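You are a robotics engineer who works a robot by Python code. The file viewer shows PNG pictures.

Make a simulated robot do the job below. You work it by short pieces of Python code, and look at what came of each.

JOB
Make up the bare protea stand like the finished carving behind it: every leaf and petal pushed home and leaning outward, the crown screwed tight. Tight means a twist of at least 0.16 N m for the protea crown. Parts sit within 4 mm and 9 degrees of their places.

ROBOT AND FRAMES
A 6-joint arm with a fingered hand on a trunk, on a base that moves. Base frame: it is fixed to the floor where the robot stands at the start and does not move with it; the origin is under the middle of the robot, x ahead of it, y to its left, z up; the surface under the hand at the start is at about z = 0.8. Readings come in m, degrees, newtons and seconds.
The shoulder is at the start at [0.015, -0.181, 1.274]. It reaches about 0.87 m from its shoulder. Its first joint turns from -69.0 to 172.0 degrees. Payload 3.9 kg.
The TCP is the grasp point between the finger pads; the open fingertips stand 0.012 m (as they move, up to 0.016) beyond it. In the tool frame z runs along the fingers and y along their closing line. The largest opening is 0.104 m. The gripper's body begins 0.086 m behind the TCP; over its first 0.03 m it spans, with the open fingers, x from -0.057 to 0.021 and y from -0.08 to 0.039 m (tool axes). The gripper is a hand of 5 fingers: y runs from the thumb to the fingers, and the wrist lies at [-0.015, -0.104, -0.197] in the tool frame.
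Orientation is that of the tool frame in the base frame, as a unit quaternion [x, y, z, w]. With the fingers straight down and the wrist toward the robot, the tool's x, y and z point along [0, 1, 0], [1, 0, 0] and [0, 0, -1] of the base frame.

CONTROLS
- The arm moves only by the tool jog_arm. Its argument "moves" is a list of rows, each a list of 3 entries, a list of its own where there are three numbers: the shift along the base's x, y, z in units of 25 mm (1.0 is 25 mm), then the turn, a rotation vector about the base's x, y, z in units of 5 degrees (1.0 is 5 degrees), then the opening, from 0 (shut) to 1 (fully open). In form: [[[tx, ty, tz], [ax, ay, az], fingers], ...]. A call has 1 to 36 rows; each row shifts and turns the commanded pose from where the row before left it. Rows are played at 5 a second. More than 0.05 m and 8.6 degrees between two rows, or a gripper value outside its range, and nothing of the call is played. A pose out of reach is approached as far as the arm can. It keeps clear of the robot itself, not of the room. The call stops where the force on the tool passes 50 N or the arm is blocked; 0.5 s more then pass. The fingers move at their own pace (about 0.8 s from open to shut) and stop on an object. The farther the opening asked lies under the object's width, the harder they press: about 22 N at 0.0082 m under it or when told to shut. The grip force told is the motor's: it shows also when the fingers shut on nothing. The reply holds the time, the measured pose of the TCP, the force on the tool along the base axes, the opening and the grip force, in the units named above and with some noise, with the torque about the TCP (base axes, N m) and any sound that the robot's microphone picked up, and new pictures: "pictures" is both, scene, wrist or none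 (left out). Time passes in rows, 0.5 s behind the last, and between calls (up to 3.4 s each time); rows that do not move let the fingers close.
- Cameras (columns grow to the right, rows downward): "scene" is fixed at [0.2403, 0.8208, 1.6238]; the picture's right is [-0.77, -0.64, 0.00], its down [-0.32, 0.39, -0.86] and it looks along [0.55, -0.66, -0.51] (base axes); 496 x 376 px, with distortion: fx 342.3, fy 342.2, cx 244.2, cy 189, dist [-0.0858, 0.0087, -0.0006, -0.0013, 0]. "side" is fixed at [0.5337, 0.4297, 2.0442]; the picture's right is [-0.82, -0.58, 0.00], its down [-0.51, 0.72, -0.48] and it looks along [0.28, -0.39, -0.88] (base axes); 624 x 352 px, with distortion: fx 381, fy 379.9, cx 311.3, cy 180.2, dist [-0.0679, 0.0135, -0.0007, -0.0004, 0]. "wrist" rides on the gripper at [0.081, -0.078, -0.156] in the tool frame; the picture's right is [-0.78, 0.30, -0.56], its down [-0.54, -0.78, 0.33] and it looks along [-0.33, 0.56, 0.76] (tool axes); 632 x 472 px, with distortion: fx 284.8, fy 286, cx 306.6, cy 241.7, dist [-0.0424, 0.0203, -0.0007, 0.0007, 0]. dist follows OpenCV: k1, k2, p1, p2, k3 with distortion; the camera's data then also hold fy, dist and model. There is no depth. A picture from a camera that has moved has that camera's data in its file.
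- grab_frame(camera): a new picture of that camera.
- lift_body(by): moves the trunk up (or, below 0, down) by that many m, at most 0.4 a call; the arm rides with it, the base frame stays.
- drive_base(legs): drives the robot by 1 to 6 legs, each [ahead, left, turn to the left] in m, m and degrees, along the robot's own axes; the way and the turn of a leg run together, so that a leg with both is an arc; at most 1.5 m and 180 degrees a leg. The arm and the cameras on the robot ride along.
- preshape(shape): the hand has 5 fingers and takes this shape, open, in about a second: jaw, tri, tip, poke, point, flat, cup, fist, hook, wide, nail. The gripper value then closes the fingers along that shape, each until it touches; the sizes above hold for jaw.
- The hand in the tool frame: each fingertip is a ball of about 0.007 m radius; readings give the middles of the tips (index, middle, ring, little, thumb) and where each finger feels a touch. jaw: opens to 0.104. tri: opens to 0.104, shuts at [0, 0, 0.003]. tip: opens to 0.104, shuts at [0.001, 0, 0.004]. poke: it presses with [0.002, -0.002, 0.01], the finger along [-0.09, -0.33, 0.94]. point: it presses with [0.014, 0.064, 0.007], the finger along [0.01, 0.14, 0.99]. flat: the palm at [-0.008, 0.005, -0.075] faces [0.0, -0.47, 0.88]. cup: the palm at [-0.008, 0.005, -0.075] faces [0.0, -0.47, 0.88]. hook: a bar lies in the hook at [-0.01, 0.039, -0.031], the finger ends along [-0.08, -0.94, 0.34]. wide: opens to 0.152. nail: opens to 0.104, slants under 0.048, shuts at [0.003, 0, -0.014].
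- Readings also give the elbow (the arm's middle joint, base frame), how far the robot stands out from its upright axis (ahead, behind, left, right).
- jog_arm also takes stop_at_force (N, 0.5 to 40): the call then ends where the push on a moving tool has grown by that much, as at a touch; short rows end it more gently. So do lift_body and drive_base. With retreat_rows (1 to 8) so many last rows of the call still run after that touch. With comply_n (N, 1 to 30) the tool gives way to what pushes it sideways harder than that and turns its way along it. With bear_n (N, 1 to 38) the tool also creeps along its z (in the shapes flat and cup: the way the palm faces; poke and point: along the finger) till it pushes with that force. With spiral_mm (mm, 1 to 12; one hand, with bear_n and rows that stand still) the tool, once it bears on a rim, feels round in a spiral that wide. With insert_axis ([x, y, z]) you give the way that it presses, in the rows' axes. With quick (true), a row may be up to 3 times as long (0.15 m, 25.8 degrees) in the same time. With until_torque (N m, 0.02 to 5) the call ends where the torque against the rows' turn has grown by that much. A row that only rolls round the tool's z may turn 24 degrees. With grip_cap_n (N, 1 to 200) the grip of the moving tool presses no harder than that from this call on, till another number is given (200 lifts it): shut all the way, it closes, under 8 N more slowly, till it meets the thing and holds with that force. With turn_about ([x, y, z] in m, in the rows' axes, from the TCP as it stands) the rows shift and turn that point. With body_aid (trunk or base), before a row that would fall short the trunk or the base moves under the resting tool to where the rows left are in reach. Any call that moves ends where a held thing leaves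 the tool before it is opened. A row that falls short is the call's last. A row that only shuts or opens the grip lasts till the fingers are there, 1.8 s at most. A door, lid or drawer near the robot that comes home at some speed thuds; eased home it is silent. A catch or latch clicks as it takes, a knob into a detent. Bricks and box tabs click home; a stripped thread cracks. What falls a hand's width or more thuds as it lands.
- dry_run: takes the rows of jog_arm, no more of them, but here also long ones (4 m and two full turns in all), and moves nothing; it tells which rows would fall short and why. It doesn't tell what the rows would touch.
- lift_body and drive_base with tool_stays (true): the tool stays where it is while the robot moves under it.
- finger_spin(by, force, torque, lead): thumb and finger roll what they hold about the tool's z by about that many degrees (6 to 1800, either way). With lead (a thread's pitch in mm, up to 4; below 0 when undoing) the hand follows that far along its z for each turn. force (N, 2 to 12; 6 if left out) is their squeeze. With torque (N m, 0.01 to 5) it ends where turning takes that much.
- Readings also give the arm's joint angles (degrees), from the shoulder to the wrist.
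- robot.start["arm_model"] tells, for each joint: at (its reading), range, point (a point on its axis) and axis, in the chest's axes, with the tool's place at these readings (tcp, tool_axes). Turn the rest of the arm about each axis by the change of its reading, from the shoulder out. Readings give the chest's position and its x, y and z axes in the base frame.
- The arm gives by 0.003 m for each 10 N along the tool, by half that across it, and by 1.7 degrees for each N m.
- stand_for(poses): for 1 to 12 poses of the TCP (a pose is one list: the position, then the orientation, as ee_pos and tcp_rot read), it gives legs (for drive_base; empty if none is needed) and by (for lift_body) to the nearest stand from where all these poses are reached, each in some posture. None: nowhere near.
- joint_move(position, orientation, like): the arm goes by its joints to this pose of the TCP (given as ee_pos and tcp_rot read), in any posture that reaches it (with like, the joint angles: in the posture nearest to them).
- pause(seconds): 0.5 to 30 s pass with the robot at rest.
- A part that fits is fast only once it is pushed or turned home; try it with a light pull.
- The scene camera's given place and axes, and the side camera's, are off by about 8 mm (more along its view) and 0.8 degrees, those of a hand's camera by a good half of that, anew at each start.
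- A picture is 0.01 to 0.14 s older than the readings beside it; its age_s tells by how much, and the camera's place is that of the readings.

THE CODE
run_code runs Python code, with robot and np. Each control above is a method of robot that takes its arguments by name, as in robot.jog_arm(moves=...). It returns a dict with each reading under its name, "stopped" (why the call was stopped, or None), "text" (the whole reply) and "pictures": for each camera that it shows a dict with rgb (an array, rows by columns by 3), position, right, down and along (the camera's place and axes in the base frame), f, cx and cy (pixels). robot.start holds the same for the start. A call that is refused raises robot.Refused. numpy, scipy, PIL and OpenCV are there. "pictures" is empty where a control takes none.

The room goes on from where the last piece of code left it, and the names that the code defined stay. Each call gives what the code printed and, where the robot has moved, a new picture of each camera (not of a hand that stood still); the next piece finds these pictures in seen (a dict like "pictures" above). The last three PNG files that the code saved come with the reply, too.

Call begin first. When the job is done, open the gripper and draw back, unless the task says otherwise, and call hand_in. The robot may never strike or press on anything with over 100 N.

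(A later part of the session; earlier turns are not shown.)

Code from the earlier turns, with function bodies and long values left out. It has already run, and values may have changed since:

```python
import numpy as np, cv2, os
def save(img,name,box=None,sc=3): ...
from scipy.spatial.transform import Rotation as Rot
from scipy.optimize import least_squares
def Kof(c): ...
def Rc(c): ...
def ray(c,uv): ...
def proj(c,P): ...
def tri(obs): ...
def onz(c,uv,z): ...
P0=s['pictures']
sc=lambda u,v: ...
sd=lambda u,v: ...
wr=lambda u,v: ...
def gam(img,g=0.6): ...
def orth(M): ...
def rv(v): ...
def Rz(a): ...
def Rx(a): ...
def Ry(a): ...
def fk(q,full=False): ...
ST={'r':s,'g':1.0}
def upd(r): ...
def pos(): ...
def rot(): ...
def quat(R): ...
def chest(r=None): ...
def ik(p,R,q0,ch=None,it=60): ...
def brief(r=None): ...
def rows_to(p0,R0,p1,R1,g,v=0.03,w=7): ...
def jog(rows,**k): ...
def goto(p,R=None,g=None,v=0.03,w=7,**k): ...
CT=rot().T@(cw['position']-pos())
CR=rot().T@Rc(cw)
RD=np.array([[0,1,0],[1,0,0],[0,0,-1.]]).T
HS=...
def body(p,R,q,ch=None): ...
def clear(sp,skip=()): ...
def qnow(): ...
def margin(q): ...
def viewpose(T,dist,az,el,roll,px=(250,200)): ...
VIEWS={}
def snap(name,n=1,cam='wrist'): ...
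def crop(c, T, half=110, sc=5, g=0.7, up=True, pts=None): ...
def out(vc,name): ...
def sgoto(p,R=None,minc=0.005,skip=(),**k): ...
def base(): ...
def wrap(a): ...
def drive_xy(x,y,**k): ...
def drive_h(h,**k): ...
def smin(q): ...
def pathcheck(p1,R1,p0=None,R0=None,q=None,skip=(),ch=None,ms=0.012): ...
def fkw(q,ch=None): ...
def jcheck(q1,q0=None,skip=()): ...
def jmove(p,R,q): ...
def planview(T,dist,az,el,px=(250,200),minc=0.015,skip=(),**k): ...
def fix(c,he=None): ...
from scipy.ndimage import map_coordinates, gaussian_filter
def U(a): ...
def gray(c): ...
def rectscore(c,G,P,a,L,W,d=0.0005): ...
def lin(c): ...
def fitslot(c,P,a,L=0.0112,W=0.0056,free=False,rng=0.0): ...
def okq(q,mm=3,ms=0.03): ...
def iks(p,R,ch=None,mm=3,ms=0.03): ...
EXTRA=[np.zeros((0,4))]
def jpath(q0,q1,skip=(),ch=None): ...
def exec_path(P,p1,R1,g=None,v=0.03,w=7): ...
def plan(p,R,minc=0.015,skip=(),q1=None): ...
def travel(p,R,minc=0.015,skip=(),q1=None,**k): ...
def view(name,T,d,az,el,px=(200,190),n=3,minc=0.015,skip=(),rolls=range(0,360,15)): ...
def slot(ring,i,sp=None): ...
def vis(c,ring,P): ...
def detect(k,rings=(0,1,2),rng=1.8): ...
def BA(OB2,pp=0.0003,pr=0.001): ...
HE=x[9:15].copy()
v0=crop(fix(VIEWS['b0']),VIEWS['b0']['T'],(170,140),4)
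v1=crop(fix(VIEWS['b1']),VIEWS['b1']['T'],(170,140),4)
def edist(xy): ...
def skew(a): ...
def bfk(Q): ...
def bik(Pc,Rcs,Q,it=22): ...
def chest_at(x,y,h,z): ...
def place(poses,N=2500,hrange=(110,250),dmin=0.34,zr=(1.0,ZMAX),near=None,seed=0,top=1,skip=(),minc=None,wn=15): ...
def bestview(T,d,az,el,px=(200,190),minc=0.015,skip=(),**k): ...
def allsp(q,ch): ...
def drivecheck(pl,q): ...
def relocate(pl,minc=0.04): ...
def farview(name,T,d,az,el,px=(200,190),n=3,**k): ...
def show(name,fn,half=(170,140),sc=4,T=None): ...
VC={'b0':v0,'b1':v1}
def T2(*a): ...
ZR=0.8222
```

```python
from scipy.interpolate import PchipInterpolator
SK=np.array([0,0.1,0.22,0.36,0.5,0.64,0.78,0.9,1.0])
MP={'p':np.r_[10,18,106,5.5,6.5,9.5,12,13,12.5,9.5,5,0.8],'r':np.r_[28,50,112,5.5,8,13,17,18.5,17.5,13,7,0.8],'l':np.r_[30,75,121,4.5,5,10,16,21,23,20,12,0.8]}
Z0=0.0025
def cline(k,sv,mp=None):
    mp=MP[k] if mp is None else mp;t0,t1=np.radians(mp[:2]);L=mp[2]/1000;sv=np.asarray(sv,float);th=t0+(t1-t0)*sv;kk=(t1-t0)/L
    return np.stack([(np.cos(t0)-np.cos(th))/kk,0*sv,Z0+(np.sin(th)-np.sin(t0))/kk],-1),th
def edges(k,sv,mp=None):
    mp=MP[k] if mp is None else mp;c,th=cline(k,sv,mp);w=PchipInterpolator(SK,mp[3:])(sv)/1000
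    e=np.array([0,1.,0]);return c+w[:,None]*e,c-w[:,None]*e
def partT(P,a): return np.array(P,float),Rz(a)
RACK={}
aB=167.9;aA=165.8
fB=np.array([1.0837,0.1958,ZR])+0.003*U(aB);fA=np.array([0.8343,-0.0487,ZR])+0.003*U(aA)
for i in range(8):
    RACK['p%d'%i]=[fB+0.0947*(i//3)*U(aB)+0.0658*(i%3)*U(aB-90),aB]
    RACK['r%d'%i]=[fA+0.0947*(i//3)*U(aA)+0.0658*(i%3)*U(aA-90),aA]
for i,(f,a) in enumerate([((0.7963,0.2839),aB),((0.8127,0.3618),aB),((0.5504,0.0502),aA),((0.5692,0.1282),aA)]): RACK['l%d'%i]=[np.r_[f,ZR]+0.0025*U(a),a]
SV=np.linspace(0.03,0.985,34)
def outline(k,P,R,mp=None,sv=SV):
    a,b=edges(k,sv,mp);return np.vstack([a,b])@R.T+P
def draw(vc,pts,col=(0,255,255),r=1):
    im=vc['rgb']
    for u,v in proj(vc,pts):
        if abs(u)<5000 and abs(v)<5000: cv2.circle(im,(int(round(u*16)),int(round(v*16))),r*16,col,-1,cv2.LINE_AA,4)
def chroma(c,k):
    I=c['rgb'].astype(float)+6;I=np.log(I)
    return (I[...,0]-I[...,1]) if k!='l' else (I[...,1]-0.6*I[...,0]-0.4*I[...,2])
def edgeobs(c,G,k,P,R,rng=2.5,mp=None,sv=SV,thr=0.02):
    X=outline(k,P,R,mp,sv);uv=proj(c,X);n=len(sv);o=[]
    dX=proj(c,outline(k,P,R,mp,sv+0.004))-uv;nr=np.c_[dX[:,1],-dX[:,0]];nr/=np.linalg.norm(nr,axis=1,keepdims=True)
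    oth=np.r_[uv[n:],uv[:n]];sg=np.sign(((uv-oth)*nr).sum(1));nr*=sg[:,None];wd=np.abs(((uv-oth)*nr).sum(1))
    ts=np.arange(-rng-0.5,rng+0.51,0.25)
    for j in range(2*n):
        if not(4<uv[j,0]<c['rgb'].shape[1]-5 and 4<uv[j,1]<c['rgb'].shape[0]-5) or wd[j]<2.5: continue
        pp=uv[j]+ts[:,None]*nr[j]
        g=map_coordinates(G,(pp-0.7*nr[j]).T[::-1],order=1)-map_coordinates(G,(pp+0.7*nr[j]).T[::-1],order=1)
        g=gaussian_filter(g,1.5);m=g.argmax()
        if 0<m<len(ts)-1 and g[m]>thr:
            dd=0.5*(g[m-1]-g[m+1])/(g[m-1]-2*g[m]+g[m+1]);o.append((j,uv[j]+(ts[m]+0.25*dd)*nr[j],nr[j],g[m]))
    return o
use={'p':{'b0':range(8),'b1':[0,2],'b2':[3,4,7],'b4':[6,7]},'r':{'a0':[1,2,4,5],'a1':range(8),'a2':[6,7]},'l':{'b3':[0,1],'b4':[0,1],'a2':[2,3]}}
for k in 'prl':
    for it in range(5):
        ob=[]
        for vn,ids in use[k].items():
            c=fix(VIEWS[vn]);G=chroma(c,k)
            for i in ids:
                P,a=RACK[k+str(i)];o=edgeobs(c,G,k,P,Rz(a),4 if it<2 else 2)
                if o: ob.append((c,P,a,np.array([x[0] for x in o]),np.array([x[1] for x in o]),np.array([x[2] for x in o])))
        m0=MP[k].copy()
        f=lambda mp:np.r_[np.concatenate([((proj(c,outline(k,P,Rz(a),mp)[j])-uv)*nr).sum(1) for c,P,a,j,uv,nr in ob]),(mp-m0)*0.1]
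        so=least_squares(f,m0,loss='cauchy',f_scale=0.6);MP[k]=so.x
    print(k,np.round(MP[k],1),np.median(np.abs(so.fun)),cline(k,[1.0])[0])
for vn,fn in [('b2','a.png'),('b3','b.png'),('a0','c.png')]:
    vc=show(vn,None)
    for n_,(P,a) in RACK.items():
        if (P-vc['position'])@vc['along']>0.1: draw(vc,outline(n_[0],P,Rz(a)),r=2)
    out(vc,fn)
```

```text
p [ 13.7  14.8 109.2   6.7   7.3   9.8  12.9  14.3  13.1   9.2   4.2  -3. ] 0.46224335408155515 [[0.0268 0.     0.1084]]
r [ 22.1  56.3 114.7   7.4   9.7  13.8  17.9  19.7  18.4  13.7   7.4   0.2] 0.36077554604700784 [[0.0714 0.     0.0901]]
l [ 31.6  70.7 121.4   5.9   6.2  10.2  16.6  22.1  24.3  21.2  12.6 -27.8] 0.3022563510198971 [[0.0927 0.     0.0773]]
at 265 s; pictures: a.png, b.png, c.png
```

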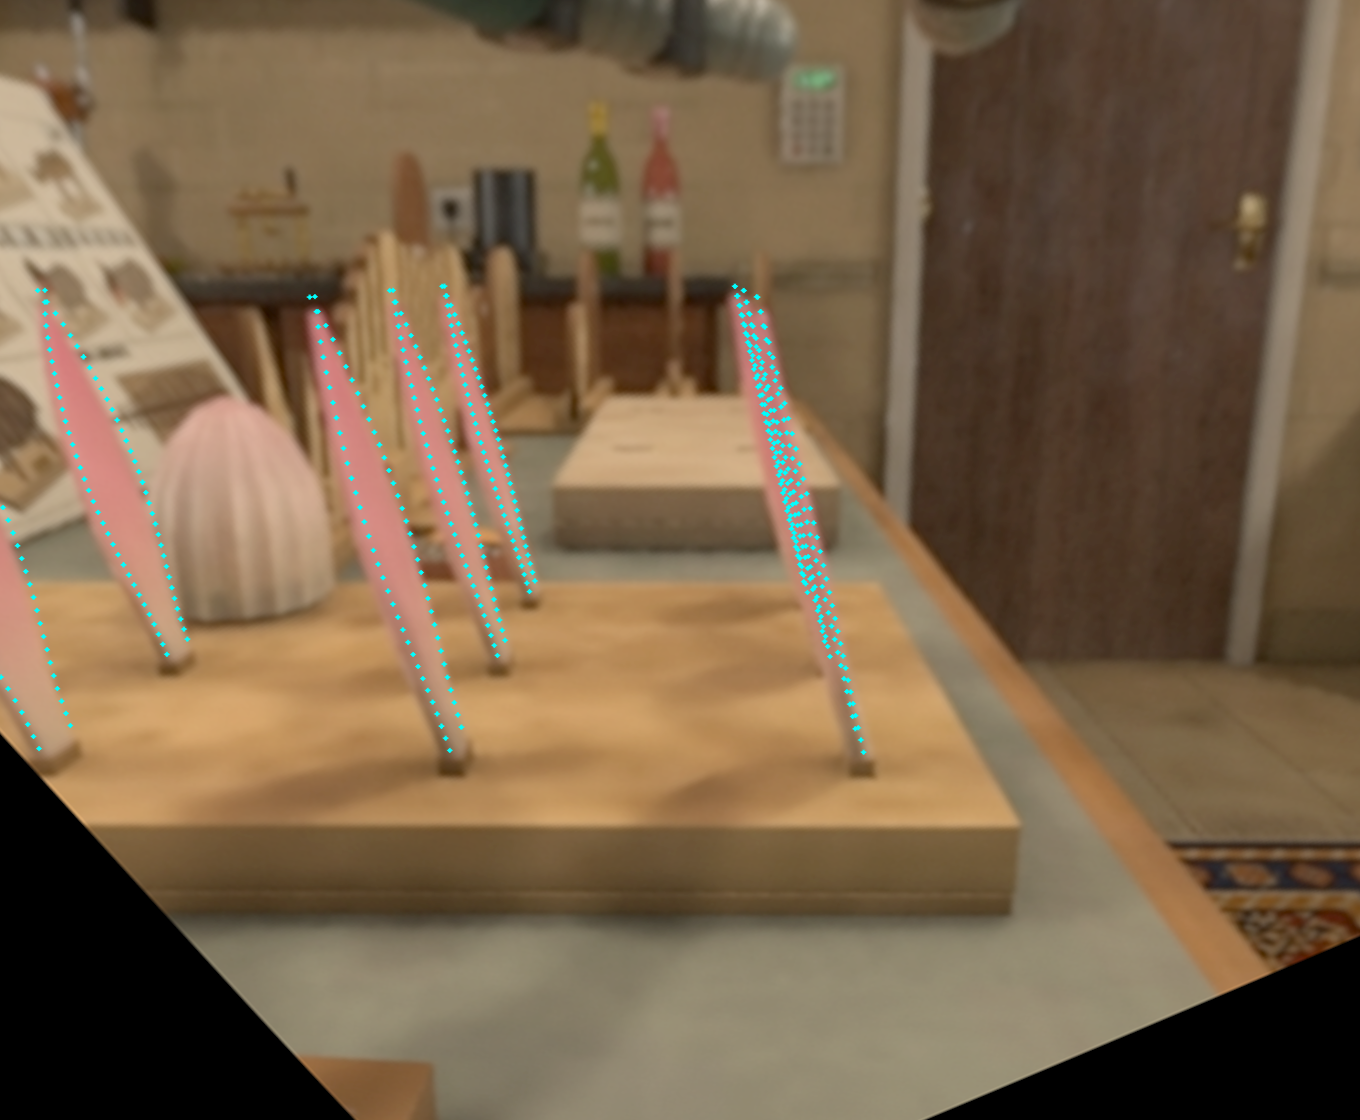

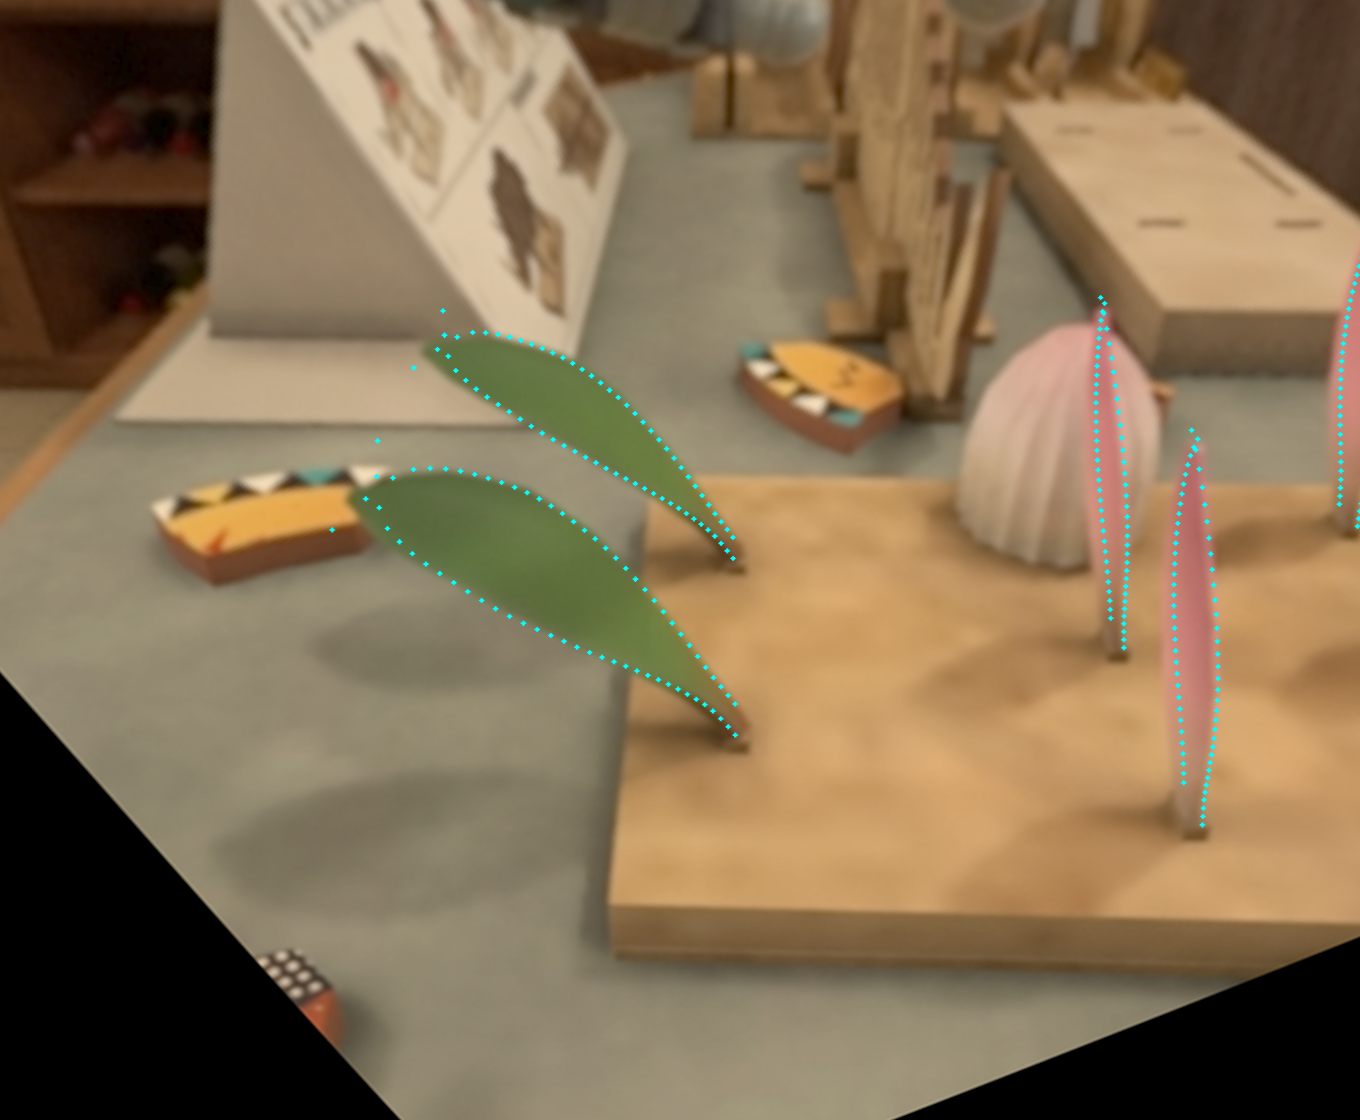

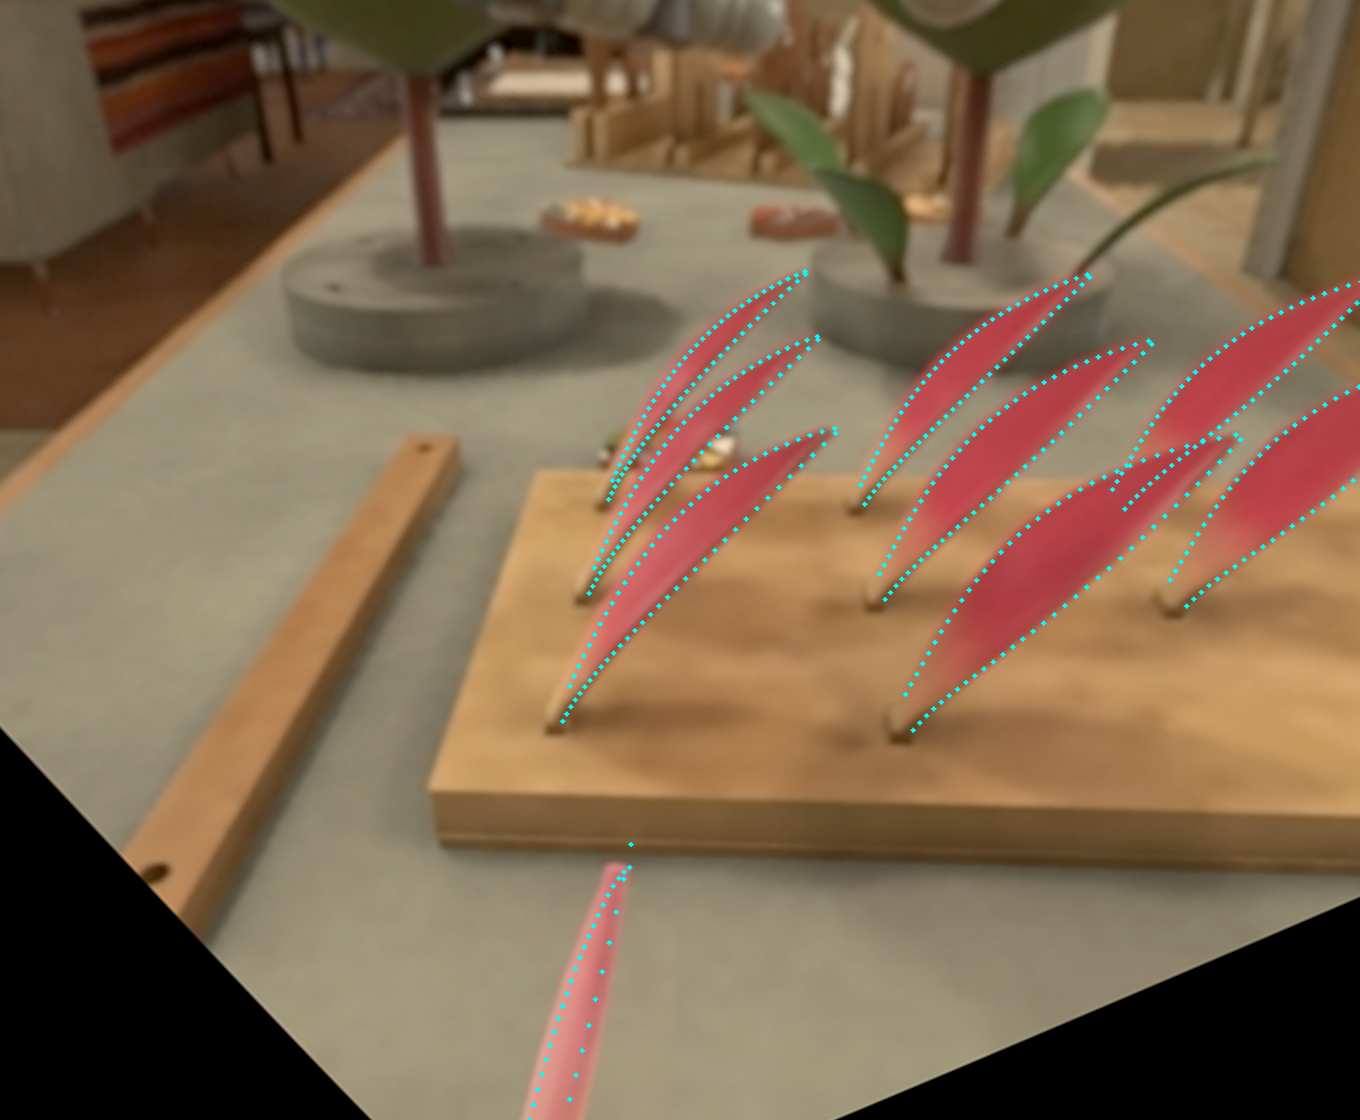

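```python
MP['p'][2]=107;MP['p'][-3:]=[9.6,5.2,0.8];MP['l'][-1]=0.8;MP['r'][:3]=[25,52,113.5]
sgoto(pos()+[0.04,0.03,0.12]);upd(robot.preshape(shape='tri'));ST['g']=1.0
def toolcam(c=None):
    R=CR@rv(HE[3:]);d=dict(P0['wrist']);d['position']=CT+CR@HE[:3];d['right'],d['down'],d['along']=R.T
    if c is not None: d['rgb']=c['rgb']
    return d
# nominal camera in tool frame from many views
L=[]
for k,v in VIEWS.items():
    R=Rot.from_quat(v['r']['tcp_rot']).as_matrix();L.append(np.r_[R.T@(v['position']-v['r']['ee_pos']),Rot.from_matrix(CR.T@R.T@Rc(v)).as_rotvec()])
L=np.array(L);print(np.median(L,0),L.std(0));CT=np.median(L,0)[:3];CR=CR@rv(np.median(L,0)[3:])
def planeview(c,x0=0.0,sc=5000):
    tc=toolcam(c);y,z=np.meshgrid(np.arange(-0.075,0.075,1/sc),np.arange(-0.13,0.03,1/sc))
    m=proj(tc,np.c_[np.full(y.size,x0),y.ravel(),z.ravel()]).reshape(*y.shape,2).astype(np.float32)
    im=gam(cv2.remap(c['rgb'],m[...,0],m[...,1],cv2.INTER_CUBIC),0.55)
    for v in np.arange(-0.06,0.07,0.02): cv2.line(im,(int((v+0.075)*sc),0),(int((v+0.075)*sc),im.shape[0]),(255,255,0) if abs(v)<1e-6 else (0,200,255),1)
    for v in np.arange(-0.12,0.03,0.02): cv2.line(im,(0,int((v+0.13)*sc)),(im.shape[1],int((v+0.13)*sc)),(255,255,0) if abs(v)<1e-6 else (0,200,255),1)
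    return im
ims=[]
for g in (0.8,0.2,0.04):
    r=jog([[[0,0,0],[0,0,0],g]]*3);print(r['finger_gap'],r['fingertips']);ims.append(planeview(snap('h',2),0.004,3500))
out(np.hstack(ims),'a.png')
```

```text
[ 0.0811 -0.0776 -0.1554 -0.0016 -0.001  -0.0006] [0.0009 0.0007 0.0008 0.0012 0.0016 0.0016]
0.0831 [[0.0072, 0.0521, 0.0046], [-0.0097, 0.046, 0.0037], [-0.0247, -0.0075, -0.0567], [-0.0357, -0.0079, -0.0638], [0.0001, -0.0444, 0.0038]]
0.0197 [[0.0087, 0.017, 0.0045], [-0.0087, 0.0177, 0.0042], [-0.0247, -0.0066, -0.0546], [-0.0366, -0.008, -0.0624], [-0.0011, -0.0182, 0.0033]]
0.0044 [[0.0093, 0.0089, 0.0044], [-0.0086, 0.009, 0.0041], [-0.0247, -0.0066, -0.0546], [-0.0366, -0.008, -0.0624], [-0.0001, -0.0094, 0.0034]]
at 273 s; pictures: scene, wrist, side, a.png
```

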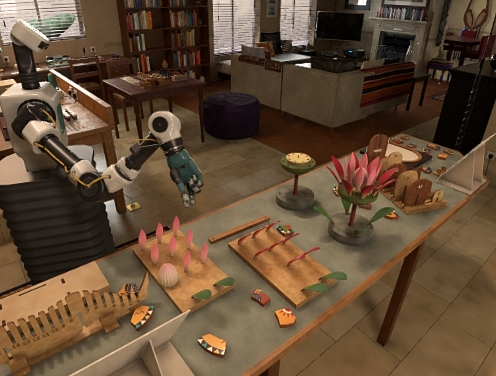

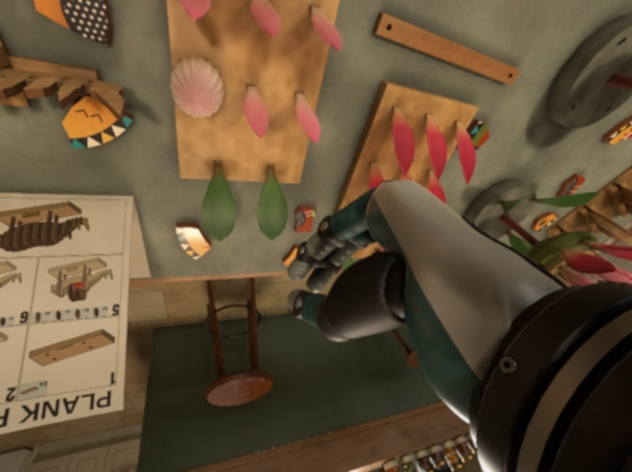

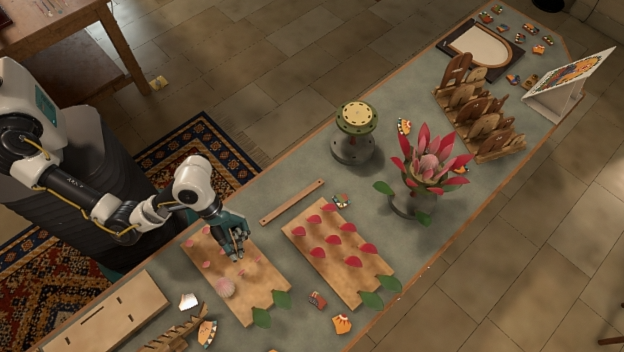

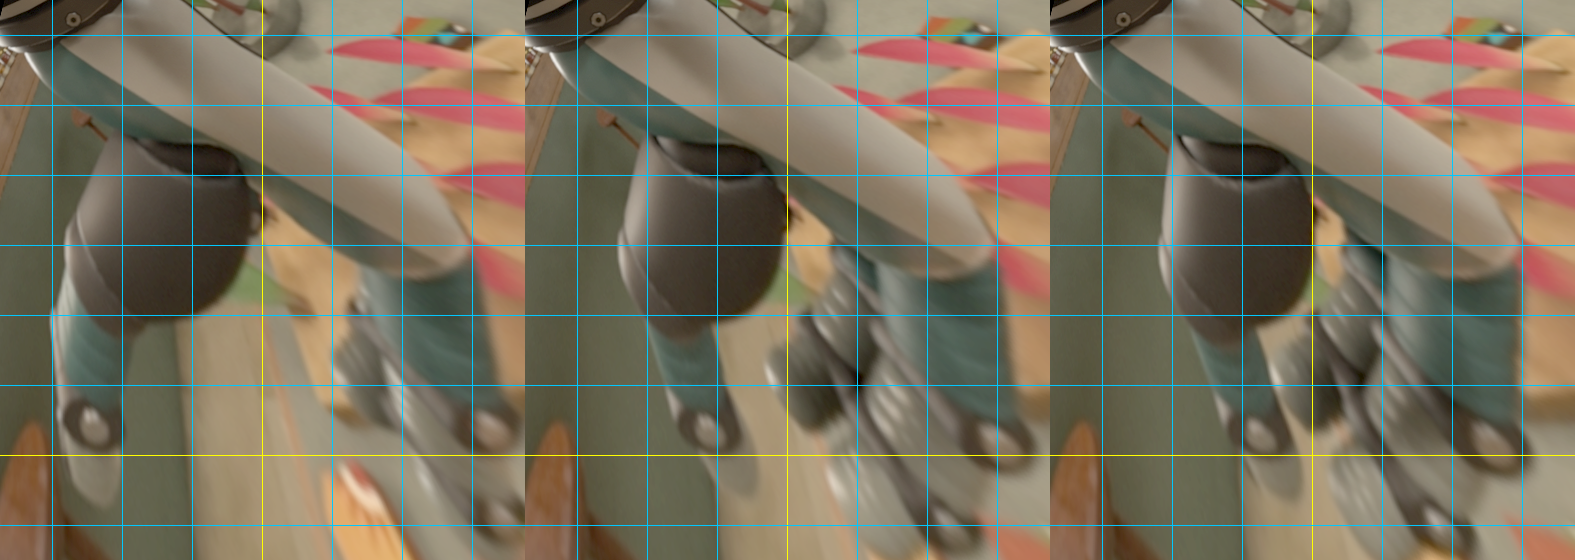

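```python
L=[]
for i in range(8):
    r=upd(robot.pause(seconds=0.5));c=robot.grab_frame(camera='wrist')['pictures']['wrist'];L.append(np.r_[r['ee_pos'],c['position'],r['ft_force'],r['torque'],r['tcp_rot'],c['along']])
L=np.array(L);print(L.std(0)*1000);print(L.mean(0));print(r['text'])
def chain(pts,rs,n=3):
    o=[]
    for a,b,ra,rb in zip(pts[:-1],pts[1:],rs[:-1],rs[1:]):
        for t in np.arange(n)/n: o.append(np.r_[np.array(a)*(1-t)+np.array(b)*t,ra*(1-t)+rb*t])
    o.append(np.r_[pts[-1],rs[-1]]);return np.array(o)
def hand(gap,shape='tri'):
    yt=gap/2+0.007;e=yt-0.009;o=[]
    curl=lambda x,dz:chain([(x,-0.006,-0.055+dz),(x,-0.001,-0.04+dz),(x-0.001,0.018,-0.03+dz),(x-0.002,0.025,-0.07+dz/2)],[0.0075,0.008,0.009,0.011])
    fing=lambda x,x2:chain([(x,yt,0.004),(x,yt+0.008-0.1*e,-0.010),((x+x2)/2,0.032+0.55*e,-0.026),(x2,0.028,-0.068)],[0.0075,0.008,0.009,0.012])
    if shape=='tri': o+=[fing(0.009,0.011),fing(-0.009,-0.009)]
    else: o+=[fing(0.001,0.011),curl(-0.008,0.008)]
    o+=[curl(-0.025,0),curl(-0.039,-0.008)]
    o.append(chain([(0,-yt,0.003),(0,-yt-0.009+0.1*e,-0.013),(0,-0.024-0.5*e,-0.045),(0,-0.022-0.25*e,-0.068),(0,-0.022,-0.09)],[0.0075,0.009,0.013,0.02,0.018]))
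    for x in (-0.042,-0.017,0.008): o.append(chain([(x,0.022,-0.076),(x*0.8,-0.035,-0.12)],[0.016,0.022],4))
    o.append(HS[12:]);return np.vstack(o)
def partsph(k):
    sv=np.linspace(0.02,0.99,26);c,th=cline(k,sv);a,b=edges(k,sv);return np.vstack([c,a,b,(a+c)/2,(b+c)/2])
PS={k:partsph(k) for k in 'prl'}
CPZ=np.array([0,0.006,0.015,0.025,0.035,0.045,0.055,0.064,0.07,0.072]);CPR=np.array([0.03,0.032,0.0335,0.034,0.033,0.030,0.0245,0.017,0.008,0.0])
def crownpts(n=24):
    zz=np.linspace(0,0.072,14);return np.array([np.r_[np.interp(z,CPZ,CPR)*U(a)[:2],z] for z in zz for a in np.arange(n)*360/n])
CRP=fB+0.0947*2*U(aB)+0.0658*2*U(aB-90);print(CRP)
ims=[]
for vn in ('b2','b3','b4','b0'):
    vc=crop(fix(VIEWS[vn]),CRP+[0,0,0.035],50,6);h=cv2.convexHull((proj(vc,crownpts(48)+CRP)*16).astype(np.int32));cv2.polylines(vc['rgb'],[h],True,(0,255,255),1,cv2.LINE_AA,4);draw(vc,[CRP+[0,0,0.072]],r=2);ims.append(vc['rgb'])
out(np.vstack([np.hstack(ims[:2]),np.hstack(ims[2:4])]),'a.png')
```

```text
[  0.       0.       0.       0.       0.       0.     565.5473 416.6458 554.5268  18.9984  25.3722  23.4521   0.       0.       0.       0.       0.
   0.0484   0.0331]
[ 0.8605  0.307   1.1164  1.0161  0.3389  1.2257 -0.1625  0.0875 -0.1    -0.0013  0.0025 -0.      0.807   0.281  -0.343  -0.389  -0.6867 -0.2056 -0.6973]
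time_s: 277.1
ee_pos: [0.8605, 0.307, 1.1164]
tcp_rot: [0.807, 0.281, -0.343, -0.389]
ft_force: [-0.2, 0.1, -0.1]
mean force: [0.04, -0.07, -0.04]
torque: [-0.02, 0.03, -0.01]
finger_gap: 0.0045
grasp_force: 0.0
shape: tri
fingertips: [[0.0093, 0.0089, 0.0044], [-0.0086, 0.009, 0.0041], [-0.0247, -0.0066, -0.0546], [-0.0366, -0.008, -0.0624], [-0.0001, -0.0094, 0.0034]]
joint angles: [45.9, 41.0, 0.0, 87.6, 11.8, -112.4, -95.9]
elbow: [1.1775, 0.4006, 1.0901]
trunk travel left (down, up): [-0.352, 0.105]
robot x, y, heading: [1.6275, 0.366, -122.8]
stands out: [0.527, 0.323, 0.284, 0.629]
chest position: [1.6338, 0.3859, 1.2534]
chest axes: [[-0.5421, -0.8397, -0.0318], [0.8401, -0.5424, 0.0037], [-0.0204, -0.0247, 0.9995]]
stops so far: 1
[0.9232 0.3648 0.8222]
at 277 s; pictures: scene, wrist, side, a.png
```

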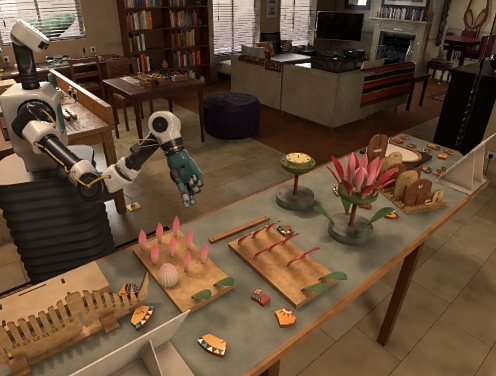

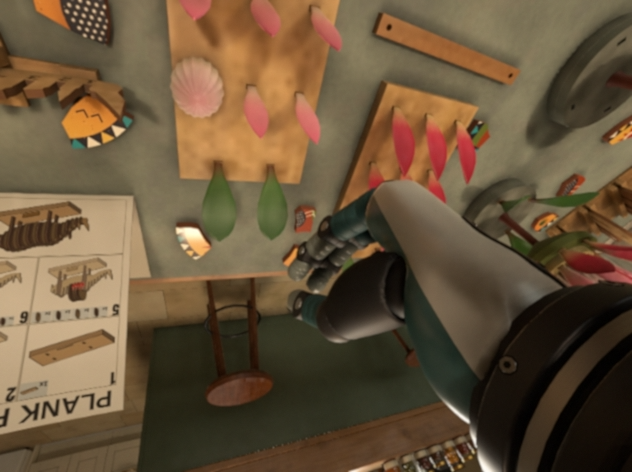

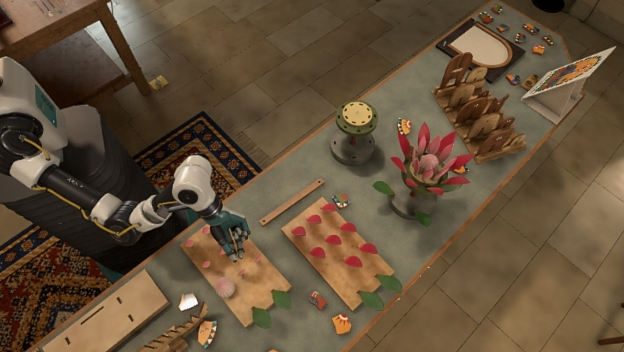

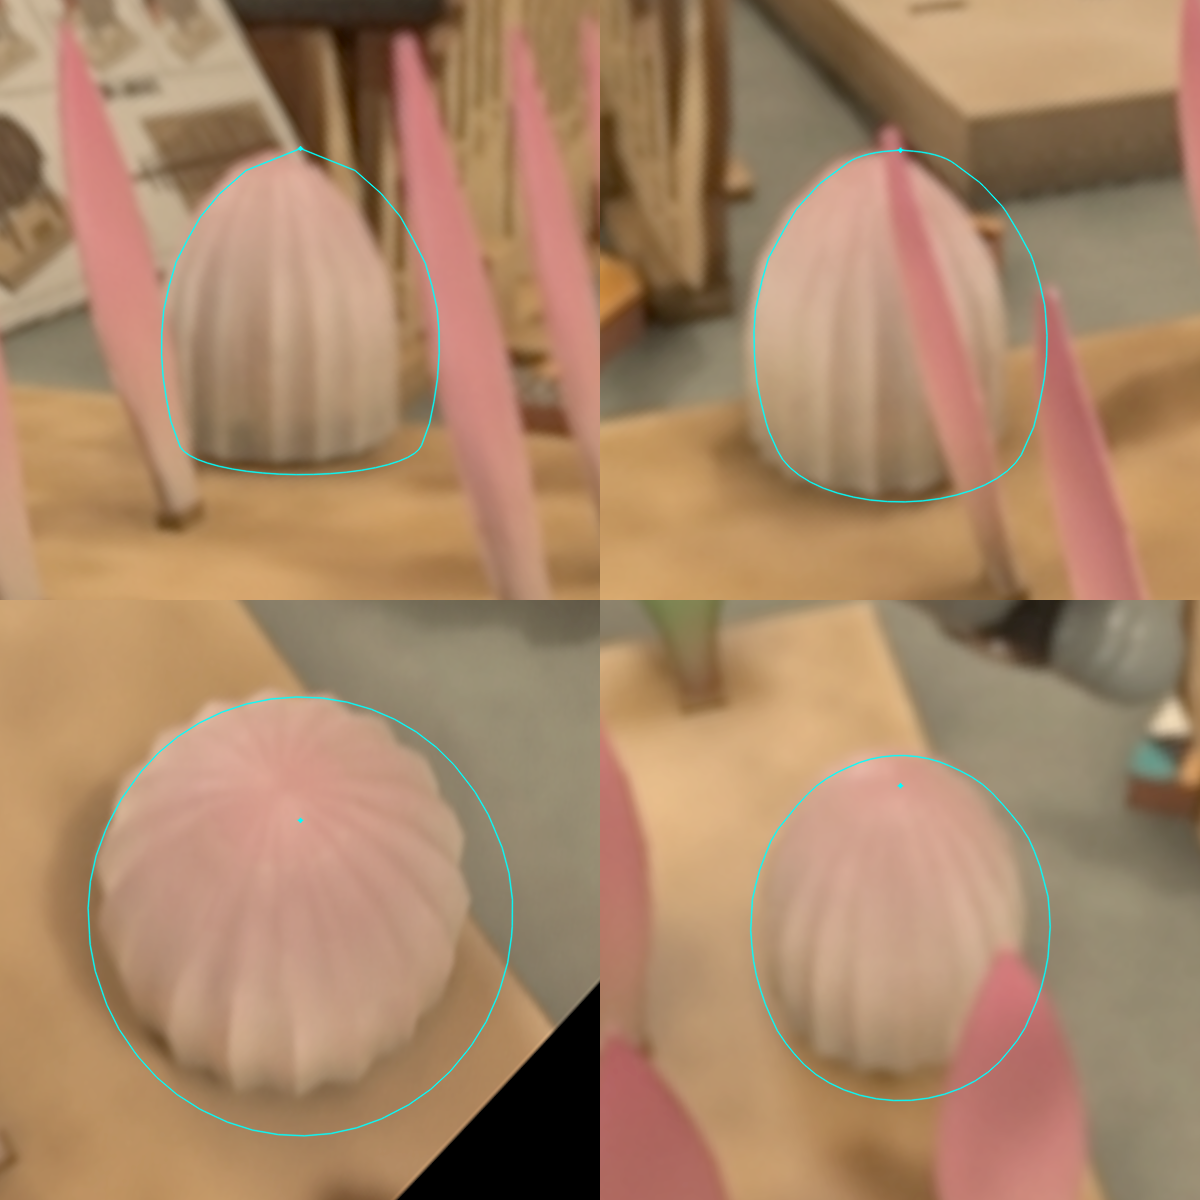

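```python
cl_={'b2':[(167,330),(400,350),(285,150),(290,463),(385,265),(340,190),(200,215),(398,420)],'b3':[(143,350),(408,340),(275,492),(190,215),(360,210)],'b4':[(100,305),(467,298),(275,90),(290,493),(415,430),(165,440),(390,115)],'b0':[(160,320),(425,300),(285,150),(285,472)]}
vcs={vn:crop(fix(VIEWS[vn]),CRP+[0,0,0.035],50,6) for vn in cl_}
def f(x):
    global CPR
    CPR=np.r_[x[2:],0];e=[]
    for vn,L in cl_.items():
        h=cv2.convexHull(proj(vcs[vn],crownpts(48)+[x[0],x[1],ZR]).astype(np.float32));e+=[cv2.pointPolygonTest(h,(float(u),float(v)),True) for u,v in L]
    return np.r_[e,(x[2:]-r0)*1500]
r0=np.array([0.027,0.0285,0.029,0.0295,0.0285,0.026,0.0205,0.013,0.006])
so=least_squares(f,np.r_[0.918,0.363,r0],diff_step=None,x_scale=0.001,jac=lambda x:np.array([(f(x+d)-f(x-d))/2e-4 for d in np.eye(len(x))*1e-4]).T);print(so.x,np.round(so.fun,1));f(so.x)
CRP=np.r_[so.x[:2],ZR];print(onz(vcs['b4'],(281,193),ZR+0.072))
from scipy.spatial import cKDTree
PLACED={}
def scenepts(ex=()):
    o=[PS[n[0]]@Rz(a).T+P for n,(P,a) in {**RACK,**PLACED}.items() if n not in ex]
    if 'crown' not in ex: o.append(crownpts()+CRP)
    return np.vstack(o)
def fclear(p,R,gap,ex=(),shape='tri',tree=None):
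    H=hand(gap,shape);tree=tree or cKDTree(scenepts(ex));d,_=tree.query(H[:,:3]@R.T+p);d=d-H[:,3]-0.002;return d.min(),H[d.argmin()]
tree=cKDTree(scenepts(['crown']))
for yaw in range(60,300,15):
    R=Rz(yaw)@RD;print(yaw,min((fclear(CRP+[0,0,0.028+dz],R,0.08,tree=tree) for dz in np.arange(0,0.1,0.01)),key=lambda t:t[0]))
```

```text
[0.9179 0.3666 0.0268 0.0295 0.03   0.0302 0.0268 0.0267 0.0199 0.0129 0.0064] [ 6.6  2.9  0.3  3.8  5.3  0.8  0.7 -0.1 -3.6 -2.7  4.5  0.4 -0.9 -0.2  1.9  1.6 -2.9  1.1  1.7 -5.5 -5.7  0.4 -0.7 -4.2 -0.2  1.5  1.5  1.1 -2.5  1.1 -0.8
 -0.1  0.5]
[0.9186 0.3658 0.8942]
60 (np.float64(-0.004754491074496676), array([ 0.    , -0.0522, -0.013 ,  0.009 ]))
75 (np.float64(-0.00911856049195723), array([ 0.    , -0.0522, -0.013 ,  0.009 ]))
90 (np.float64(0.0035341493055870976), array([ 0.    , -0.0505, -0.0077,  0.0085]))
105 (np.float64(0.016380652234655145), array([ 0.    , -0.0487, -0.0023,  0.008 ]))
120 (np.float64(0.018515917182134897), array([-0.015, -0.05 , -0.13 ,  0.045]))
135 (np.float64(0.012396121923067995), array([-0.015, -0.05 , -0.13 ,  0.045]))
150 (np.float64(0.010215745994407362), array([-0.015, -0.05 , -0.13 ,  0.045]))
165 (np.float64(0.011476888115421528), array([ 0.    , -0.0522, -0.013 ,  0.009 ]))
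180 (np.float64(0.014695359824811844), array([ 0.    , -0.0522, -0.013 ,  0.009 ]))
195 (np.float64(0.01973123233982877), array([ 0.0107,  0.0363, -0.054 ,  0.011 ]))
210 (np.float64(0.009814918682927078), array([ 0.0103,  0.0446, -0.04  ,  0.01  ]))
225 (np.float64(-0.0018484395017209151), array([ 0.01  ,  0.0529, -0.026 ,  0.009 ]))
240 (np.float64(-0.009928729293425202), array([ 0.0093,  0.0518, -0.0153,  0.0083]))
255 (np.float64(-0.009046340867126997), array([-0.009 ,  0.0529, -0.026 ,  0.009 ]))
270 (np.float64(-0.004529829018623427), array([-0.009 ,  0.0512, -0.01  ,  0.008 ]))
285 (np.float64(0.0076748898556055194), array([-0.042,  0.022, -0.076,  0.016]))
at 277 s; pictures: none, as the robot has not moved
```

```python
CRP=np.array([0.9182,0.3662,ZR]);CPR=np.array([0.0265,0.028,0.029,0.029,0.028,0.0255,0.0195,0.0125,0.006,0])
def sense():
    c=robot.grab_frame(camera='wrist')['pictures']['wrist'];R=Rc(c)@CR.T
    return c['position']-R@CT,R,c
def fine(p,R,tol=0.0003,atol=0.15,n=4,v=0.02,w=5):
    p=np.array(p,float)
    for i in range(n):
        pc,Rcur=pos(),rot()
        if i and np.linalg.norm(pc-p)<tol and np.degrees(Rot.from_matrix(R@Rcur.T).magnitude())<atol+0.1: break
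        r=jog(rows_to(pc,Rcur,p,R,ST['g'],v,w)+[[[0,0,0],[0,0,0],ST['g']]]*2)
        if r['stopped']: raise RuntimeError('stopped')
    return ST['r']
def grip(g,n=2,**k): return jog([[[0,0,0],[0,0,0],g]]*n,**k)
Rg=Rz(190)@RD;pg=CRP+[0,0,0.029]
pl=place([(pg+[0,0,0.14],Rg),(pg,Rg)],hrange=(140,230));print(pl)
relocate(pl);grip(0.78)
travel(pg+[0,0,0.13],Rg,minc=0.0);fine(pg+[0,0,0.07],Rg);brief()
c=fix(snap('cr0',2));vc=crop(c,CRP+[0,0,0.045],90,5)
def hull(vc,X,col=(0,255,255)): cv2.polylines(vc['rgb'],[cv2.convexHull((proj(vc,X)*16).astype(np.int32))],True,col,1,cv2.LINE_AA,4)
hull(vc,crownpts(48)+CRP);draw(vc,[CRP+[0,0,0.072]],r=2);draw(vc,np.array(ST['r']['fingertips'])@rot().T+pos(),(255,255,0),3);out(vc,'a.png')
print(sense()[0]-pos())
```

```text
{'x': np.float64(1.6144209579110944), 'y': np.float64(0.30374212290837116), 'h': np.float64(215.90347345529503), 'z': np.float64(1.2534), 'S': np.float64(22.0), 'cost': np.float64(19.98092080510758), 'q': [array([ 27.9402,  34.2916,   0.    ,  96.0102,  19.0396, -89.7777,  24.873 ]), array([ 19.055 ,  27.9048,   0.    ,  83.5296,  12.7819, -69.2121,  23.8189])], 'stay': False, 'cl': (np.float64(0.021755753264031376), 'ribs')}
t 291.9 p [0.9194 0.3653 0.9205] F [0.2, -0.3, -0.4] T [0.02, 0.0, -0.02] gap 0.0809 gf 0.0 q [20.0, 34.7, 0.0, 96.3, 17.8, -80.6, 28.1]  
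[-0.0006 -0.0007 -0.0004]
at 292 s; pictures: scene, wrist, side, a.png
```

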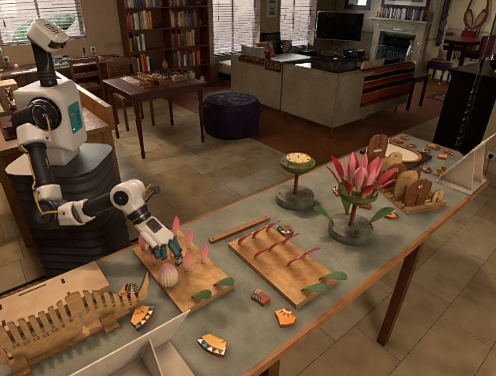

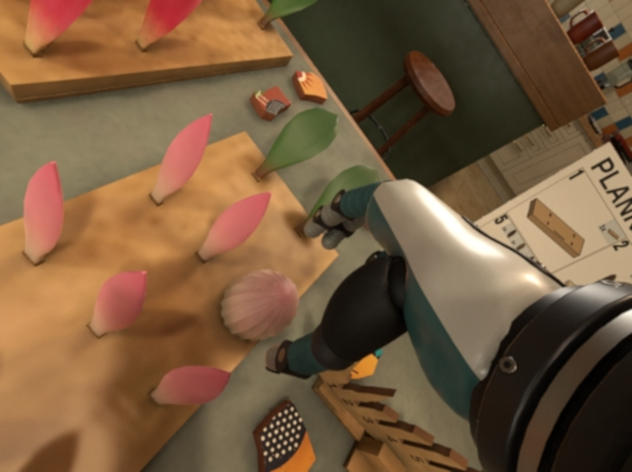

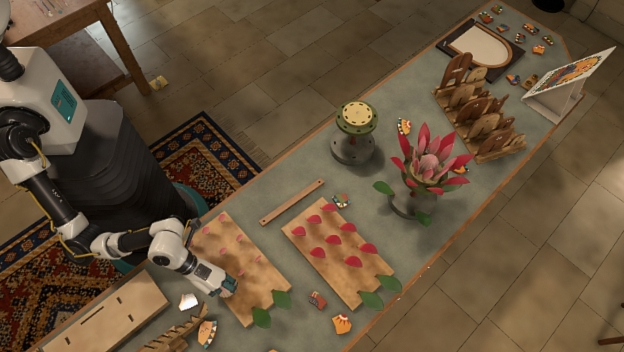

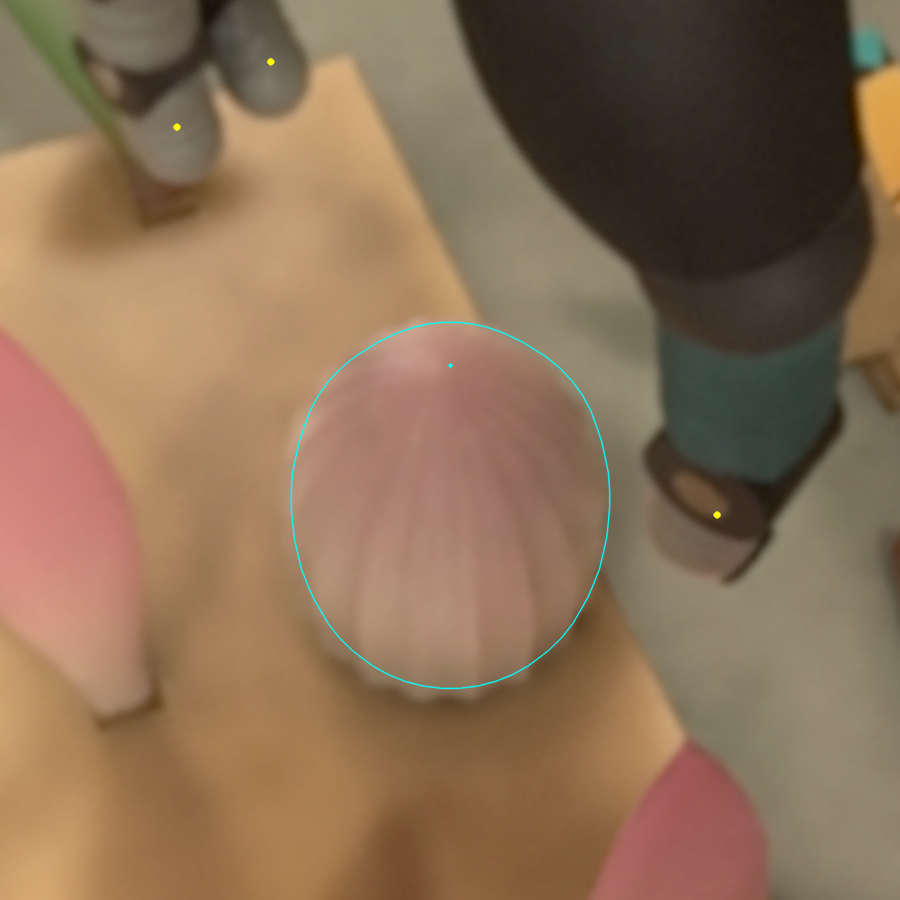

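```python
def st(r=None):
    p,R,c=sense();print(pos(),np.round((p-pos())*1000,2),np.round(np.degrees(Rot.from_matrix(R@Rg.T).as_rotvec()),2),ST['r']['time_s'])
upd(robot.pause(seconds=1));st()
def step(d,a=(0,0,0),hold=2,g=None,**k):
    g=ST['g'] if g is None else g
    return jog([[(np.array(d)/25).tolist(),(np.array(a)/5).tolist(),g]]+[[[0,0,0],[0,0,0],g]]*hold,**k)
for d in [(0.5,0,0)]*3+[(-0.5,0,0)]*3+[(0,0.5,0)]*3+[(0,-0.5,0)]*3+[(0,0,0.5)]*2+[(0,0,-0.5)]*2:
    step(d);print(d,end=' ');st()
upd(robot.pause(seconds=2));st()
```

```text
[0.9195 0.3653 0.9203] [-0.67 -0.71 -0.5 ] [-0.17  0.18  0.19] 292.9
(0.5, 0, 0) [0.9194 0.3653 0.9203] [-0.6  -0.71 -0.48] [-0.17  0.18  0.19] 293.6
(0.5, 0, 0) [0.9201 0.3658 0.9204] [-0.33 -0.54 -0.15] [-0.05  0.25  0.16] 294.3
(0.5, 0, 0) [0.9208 0.3652 0.9205] [-1.09 -0.54  0.05] [0.02 0.32 0.03] 295.2
(-0.5, 0, 0) [0.9194 0.3643 0.9201] [-0.2  -0.1  -1.45] [-0.04  0.3   0.09] 295.9
(-0.5, 0, 0) [0.9182 0.3655 0.9194] [ 1.03 -0.7   0.1 ] [-0.03  0.14  0.1 ] 296.6
(-0.5, 0, 0) [0.9182 0.3647 0.9205] [-1.18  0.72 -1.37] [-0.04  0.16  0.14] 297.3
(0, 0.5, 0) [0.9184 0.3647 0.9206] [-1.2   0.72 -1.3 ] [-0.07  0.16  0.15] 298.0
(0, 0.5, 0) [0.9183 0.3649 0.9206] [-1.1   0.69 -1.37] [-0.05  0.16  0.15] 298.7
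(0, 0.5, 0) [0.9195 0.3666 0.9197] [-0.98 -0.68  0.37] [-0.12  0.12  0.07] 299.4
(0, -0.5, 0) [0.9196 0.3668 0.9199] [-0.99 -0.76  0.28] [-0.11  0.12  0.07] 300.1
(0, -0.5, 0) [0.9184 0.366  0.9208] [-1.57 -1.94 -0.8 ] [-0.03  0.2   0.13] 300.8
(0, -0.5, 0) [0.9192 0.3642 0.9204] [-1.82 -0.52  1.64] [0.   0.2  0.18] 301.5
(0, 0, 0.5) [0.9192 0.3642 0.9204] [-1.85 -0.58  1.63] [-0.01  0.21  0.18] 302.2
(0, 0, 0.5) [0.9194 0.3644 0.9206] [-1.87 -0.58  1.65] [-0.01  0.21  0.18] 302.9
(0, 0, -0.5) [0.9192 0.365  0.9204] [-1.11 -1.35 -1.01] [-0.18  0.17  0.14] 303.6
(0, 0, -0.5) [0.9193 0.365  0.9204] [-1.19 -1.34 -1.02] [-0.17  0.17  0.13] 304.3
[0.9193 0.3649 0.9204] [-1.2  -1.25 -1.02] [-0.18  0.17  0.14] 306.3
at 306 s; pictures: scene, wrist, side
```

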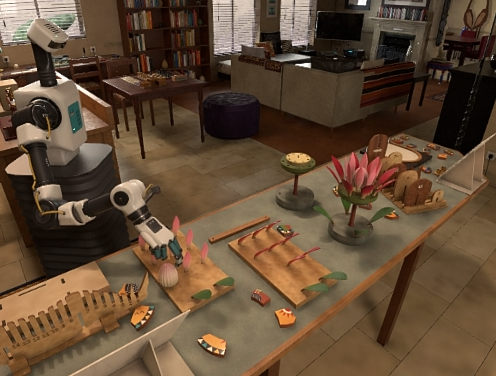

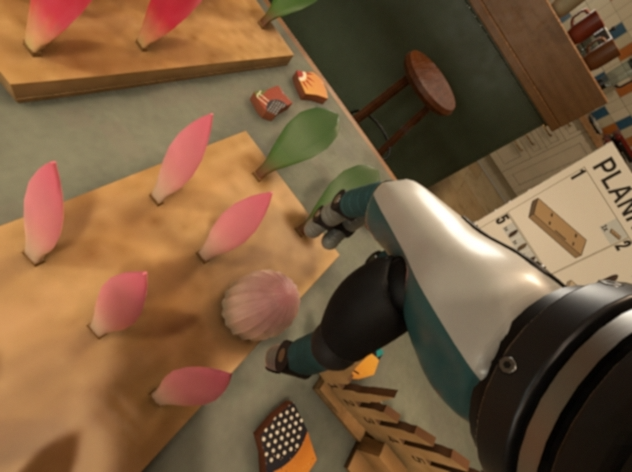

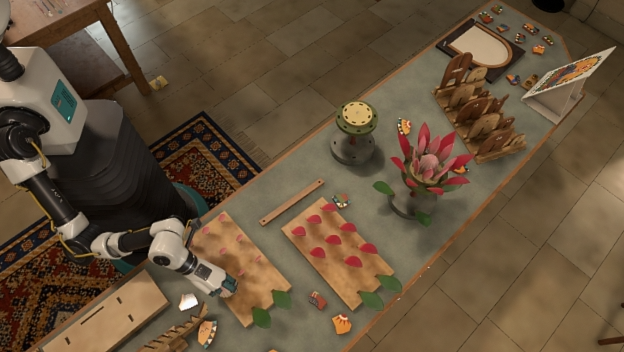

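```python
def grab(n=1): 
    return snap('_',n)
c0=fix(grab(2));G0=cv2.cvtColor(c0['rgb'],cv2.COLOR_RGB2GRAY)
msk=np.zeros_like(G0);msk[150:440,10:250]=255
ft=cv2.goodFeaturesToTrack(G0,60,0.02,8,mask=msk)
X=np.array([onz(c0,f[0],ZR+0.01) for f in ft])
def shift():
    c=grab(2);G=cv2.cvtColor(c['rgb'],cv2.COLOR_RGB2GRAY);f2,stt,_=cv2.calcOpticalFlowPyrLK(G0,G,ft,None,winSize=(15,15),maxLevel=2)
    d=np.array([onz(c0,f[0],ZR+0.01) for f in f2])-X
    return -np.median(d,0)[:2]*1000
cum=np.zeros(3)
for d in [(0.3,0,0)]*4+[(-0.3,0,0)]*4+[(0,0.3,0)]*4+[(0,-0.3,0)]*4+[(2,0,0),(-2,0,0),(0,2,0),(0,-2,0)]:
    step(d);cum+=d;print(cum[:2],np.round(shift(),2))
```

```text
[0.3 0. ] [-0.6  -0.02]
[0.6 0. ] [-0.52 -0.03]
[0.9 0. ] [-0.44 -0.02]
[1.2 0. ] [0.94 0.75]
[0.9 0. ] [0.85 0.83]
[0.6 0. ] [-0.24  0.5 ]
[0.3 0. ] [0.15 0.43]
[-0.  0.] [-1.96  0.55]
[-0.   0.3] [-1.68  0.67]
[-0.   0.6] [-0.79  0.74]
[-0.   0.9] [-1.79  1.5 ]
[-0.   1.2] [-1.65  1.91]
[-0.   0.9] [-1.02  1.34]
[-0.   0.6] [-0.94  1.32]
[-0.   0.3] [-0.37  0.18]
[-0. -0.] [-0.76  0.11]
[ 2. -0.] [ 1.13 -0.15]
[ 0. -0.] [-0.6  -0.18]
[0. 2.] [-0.25  1.34]
[0. 0.] [-1.87 -0.35]
at 321 s; pictures: scene, wrist, side
```

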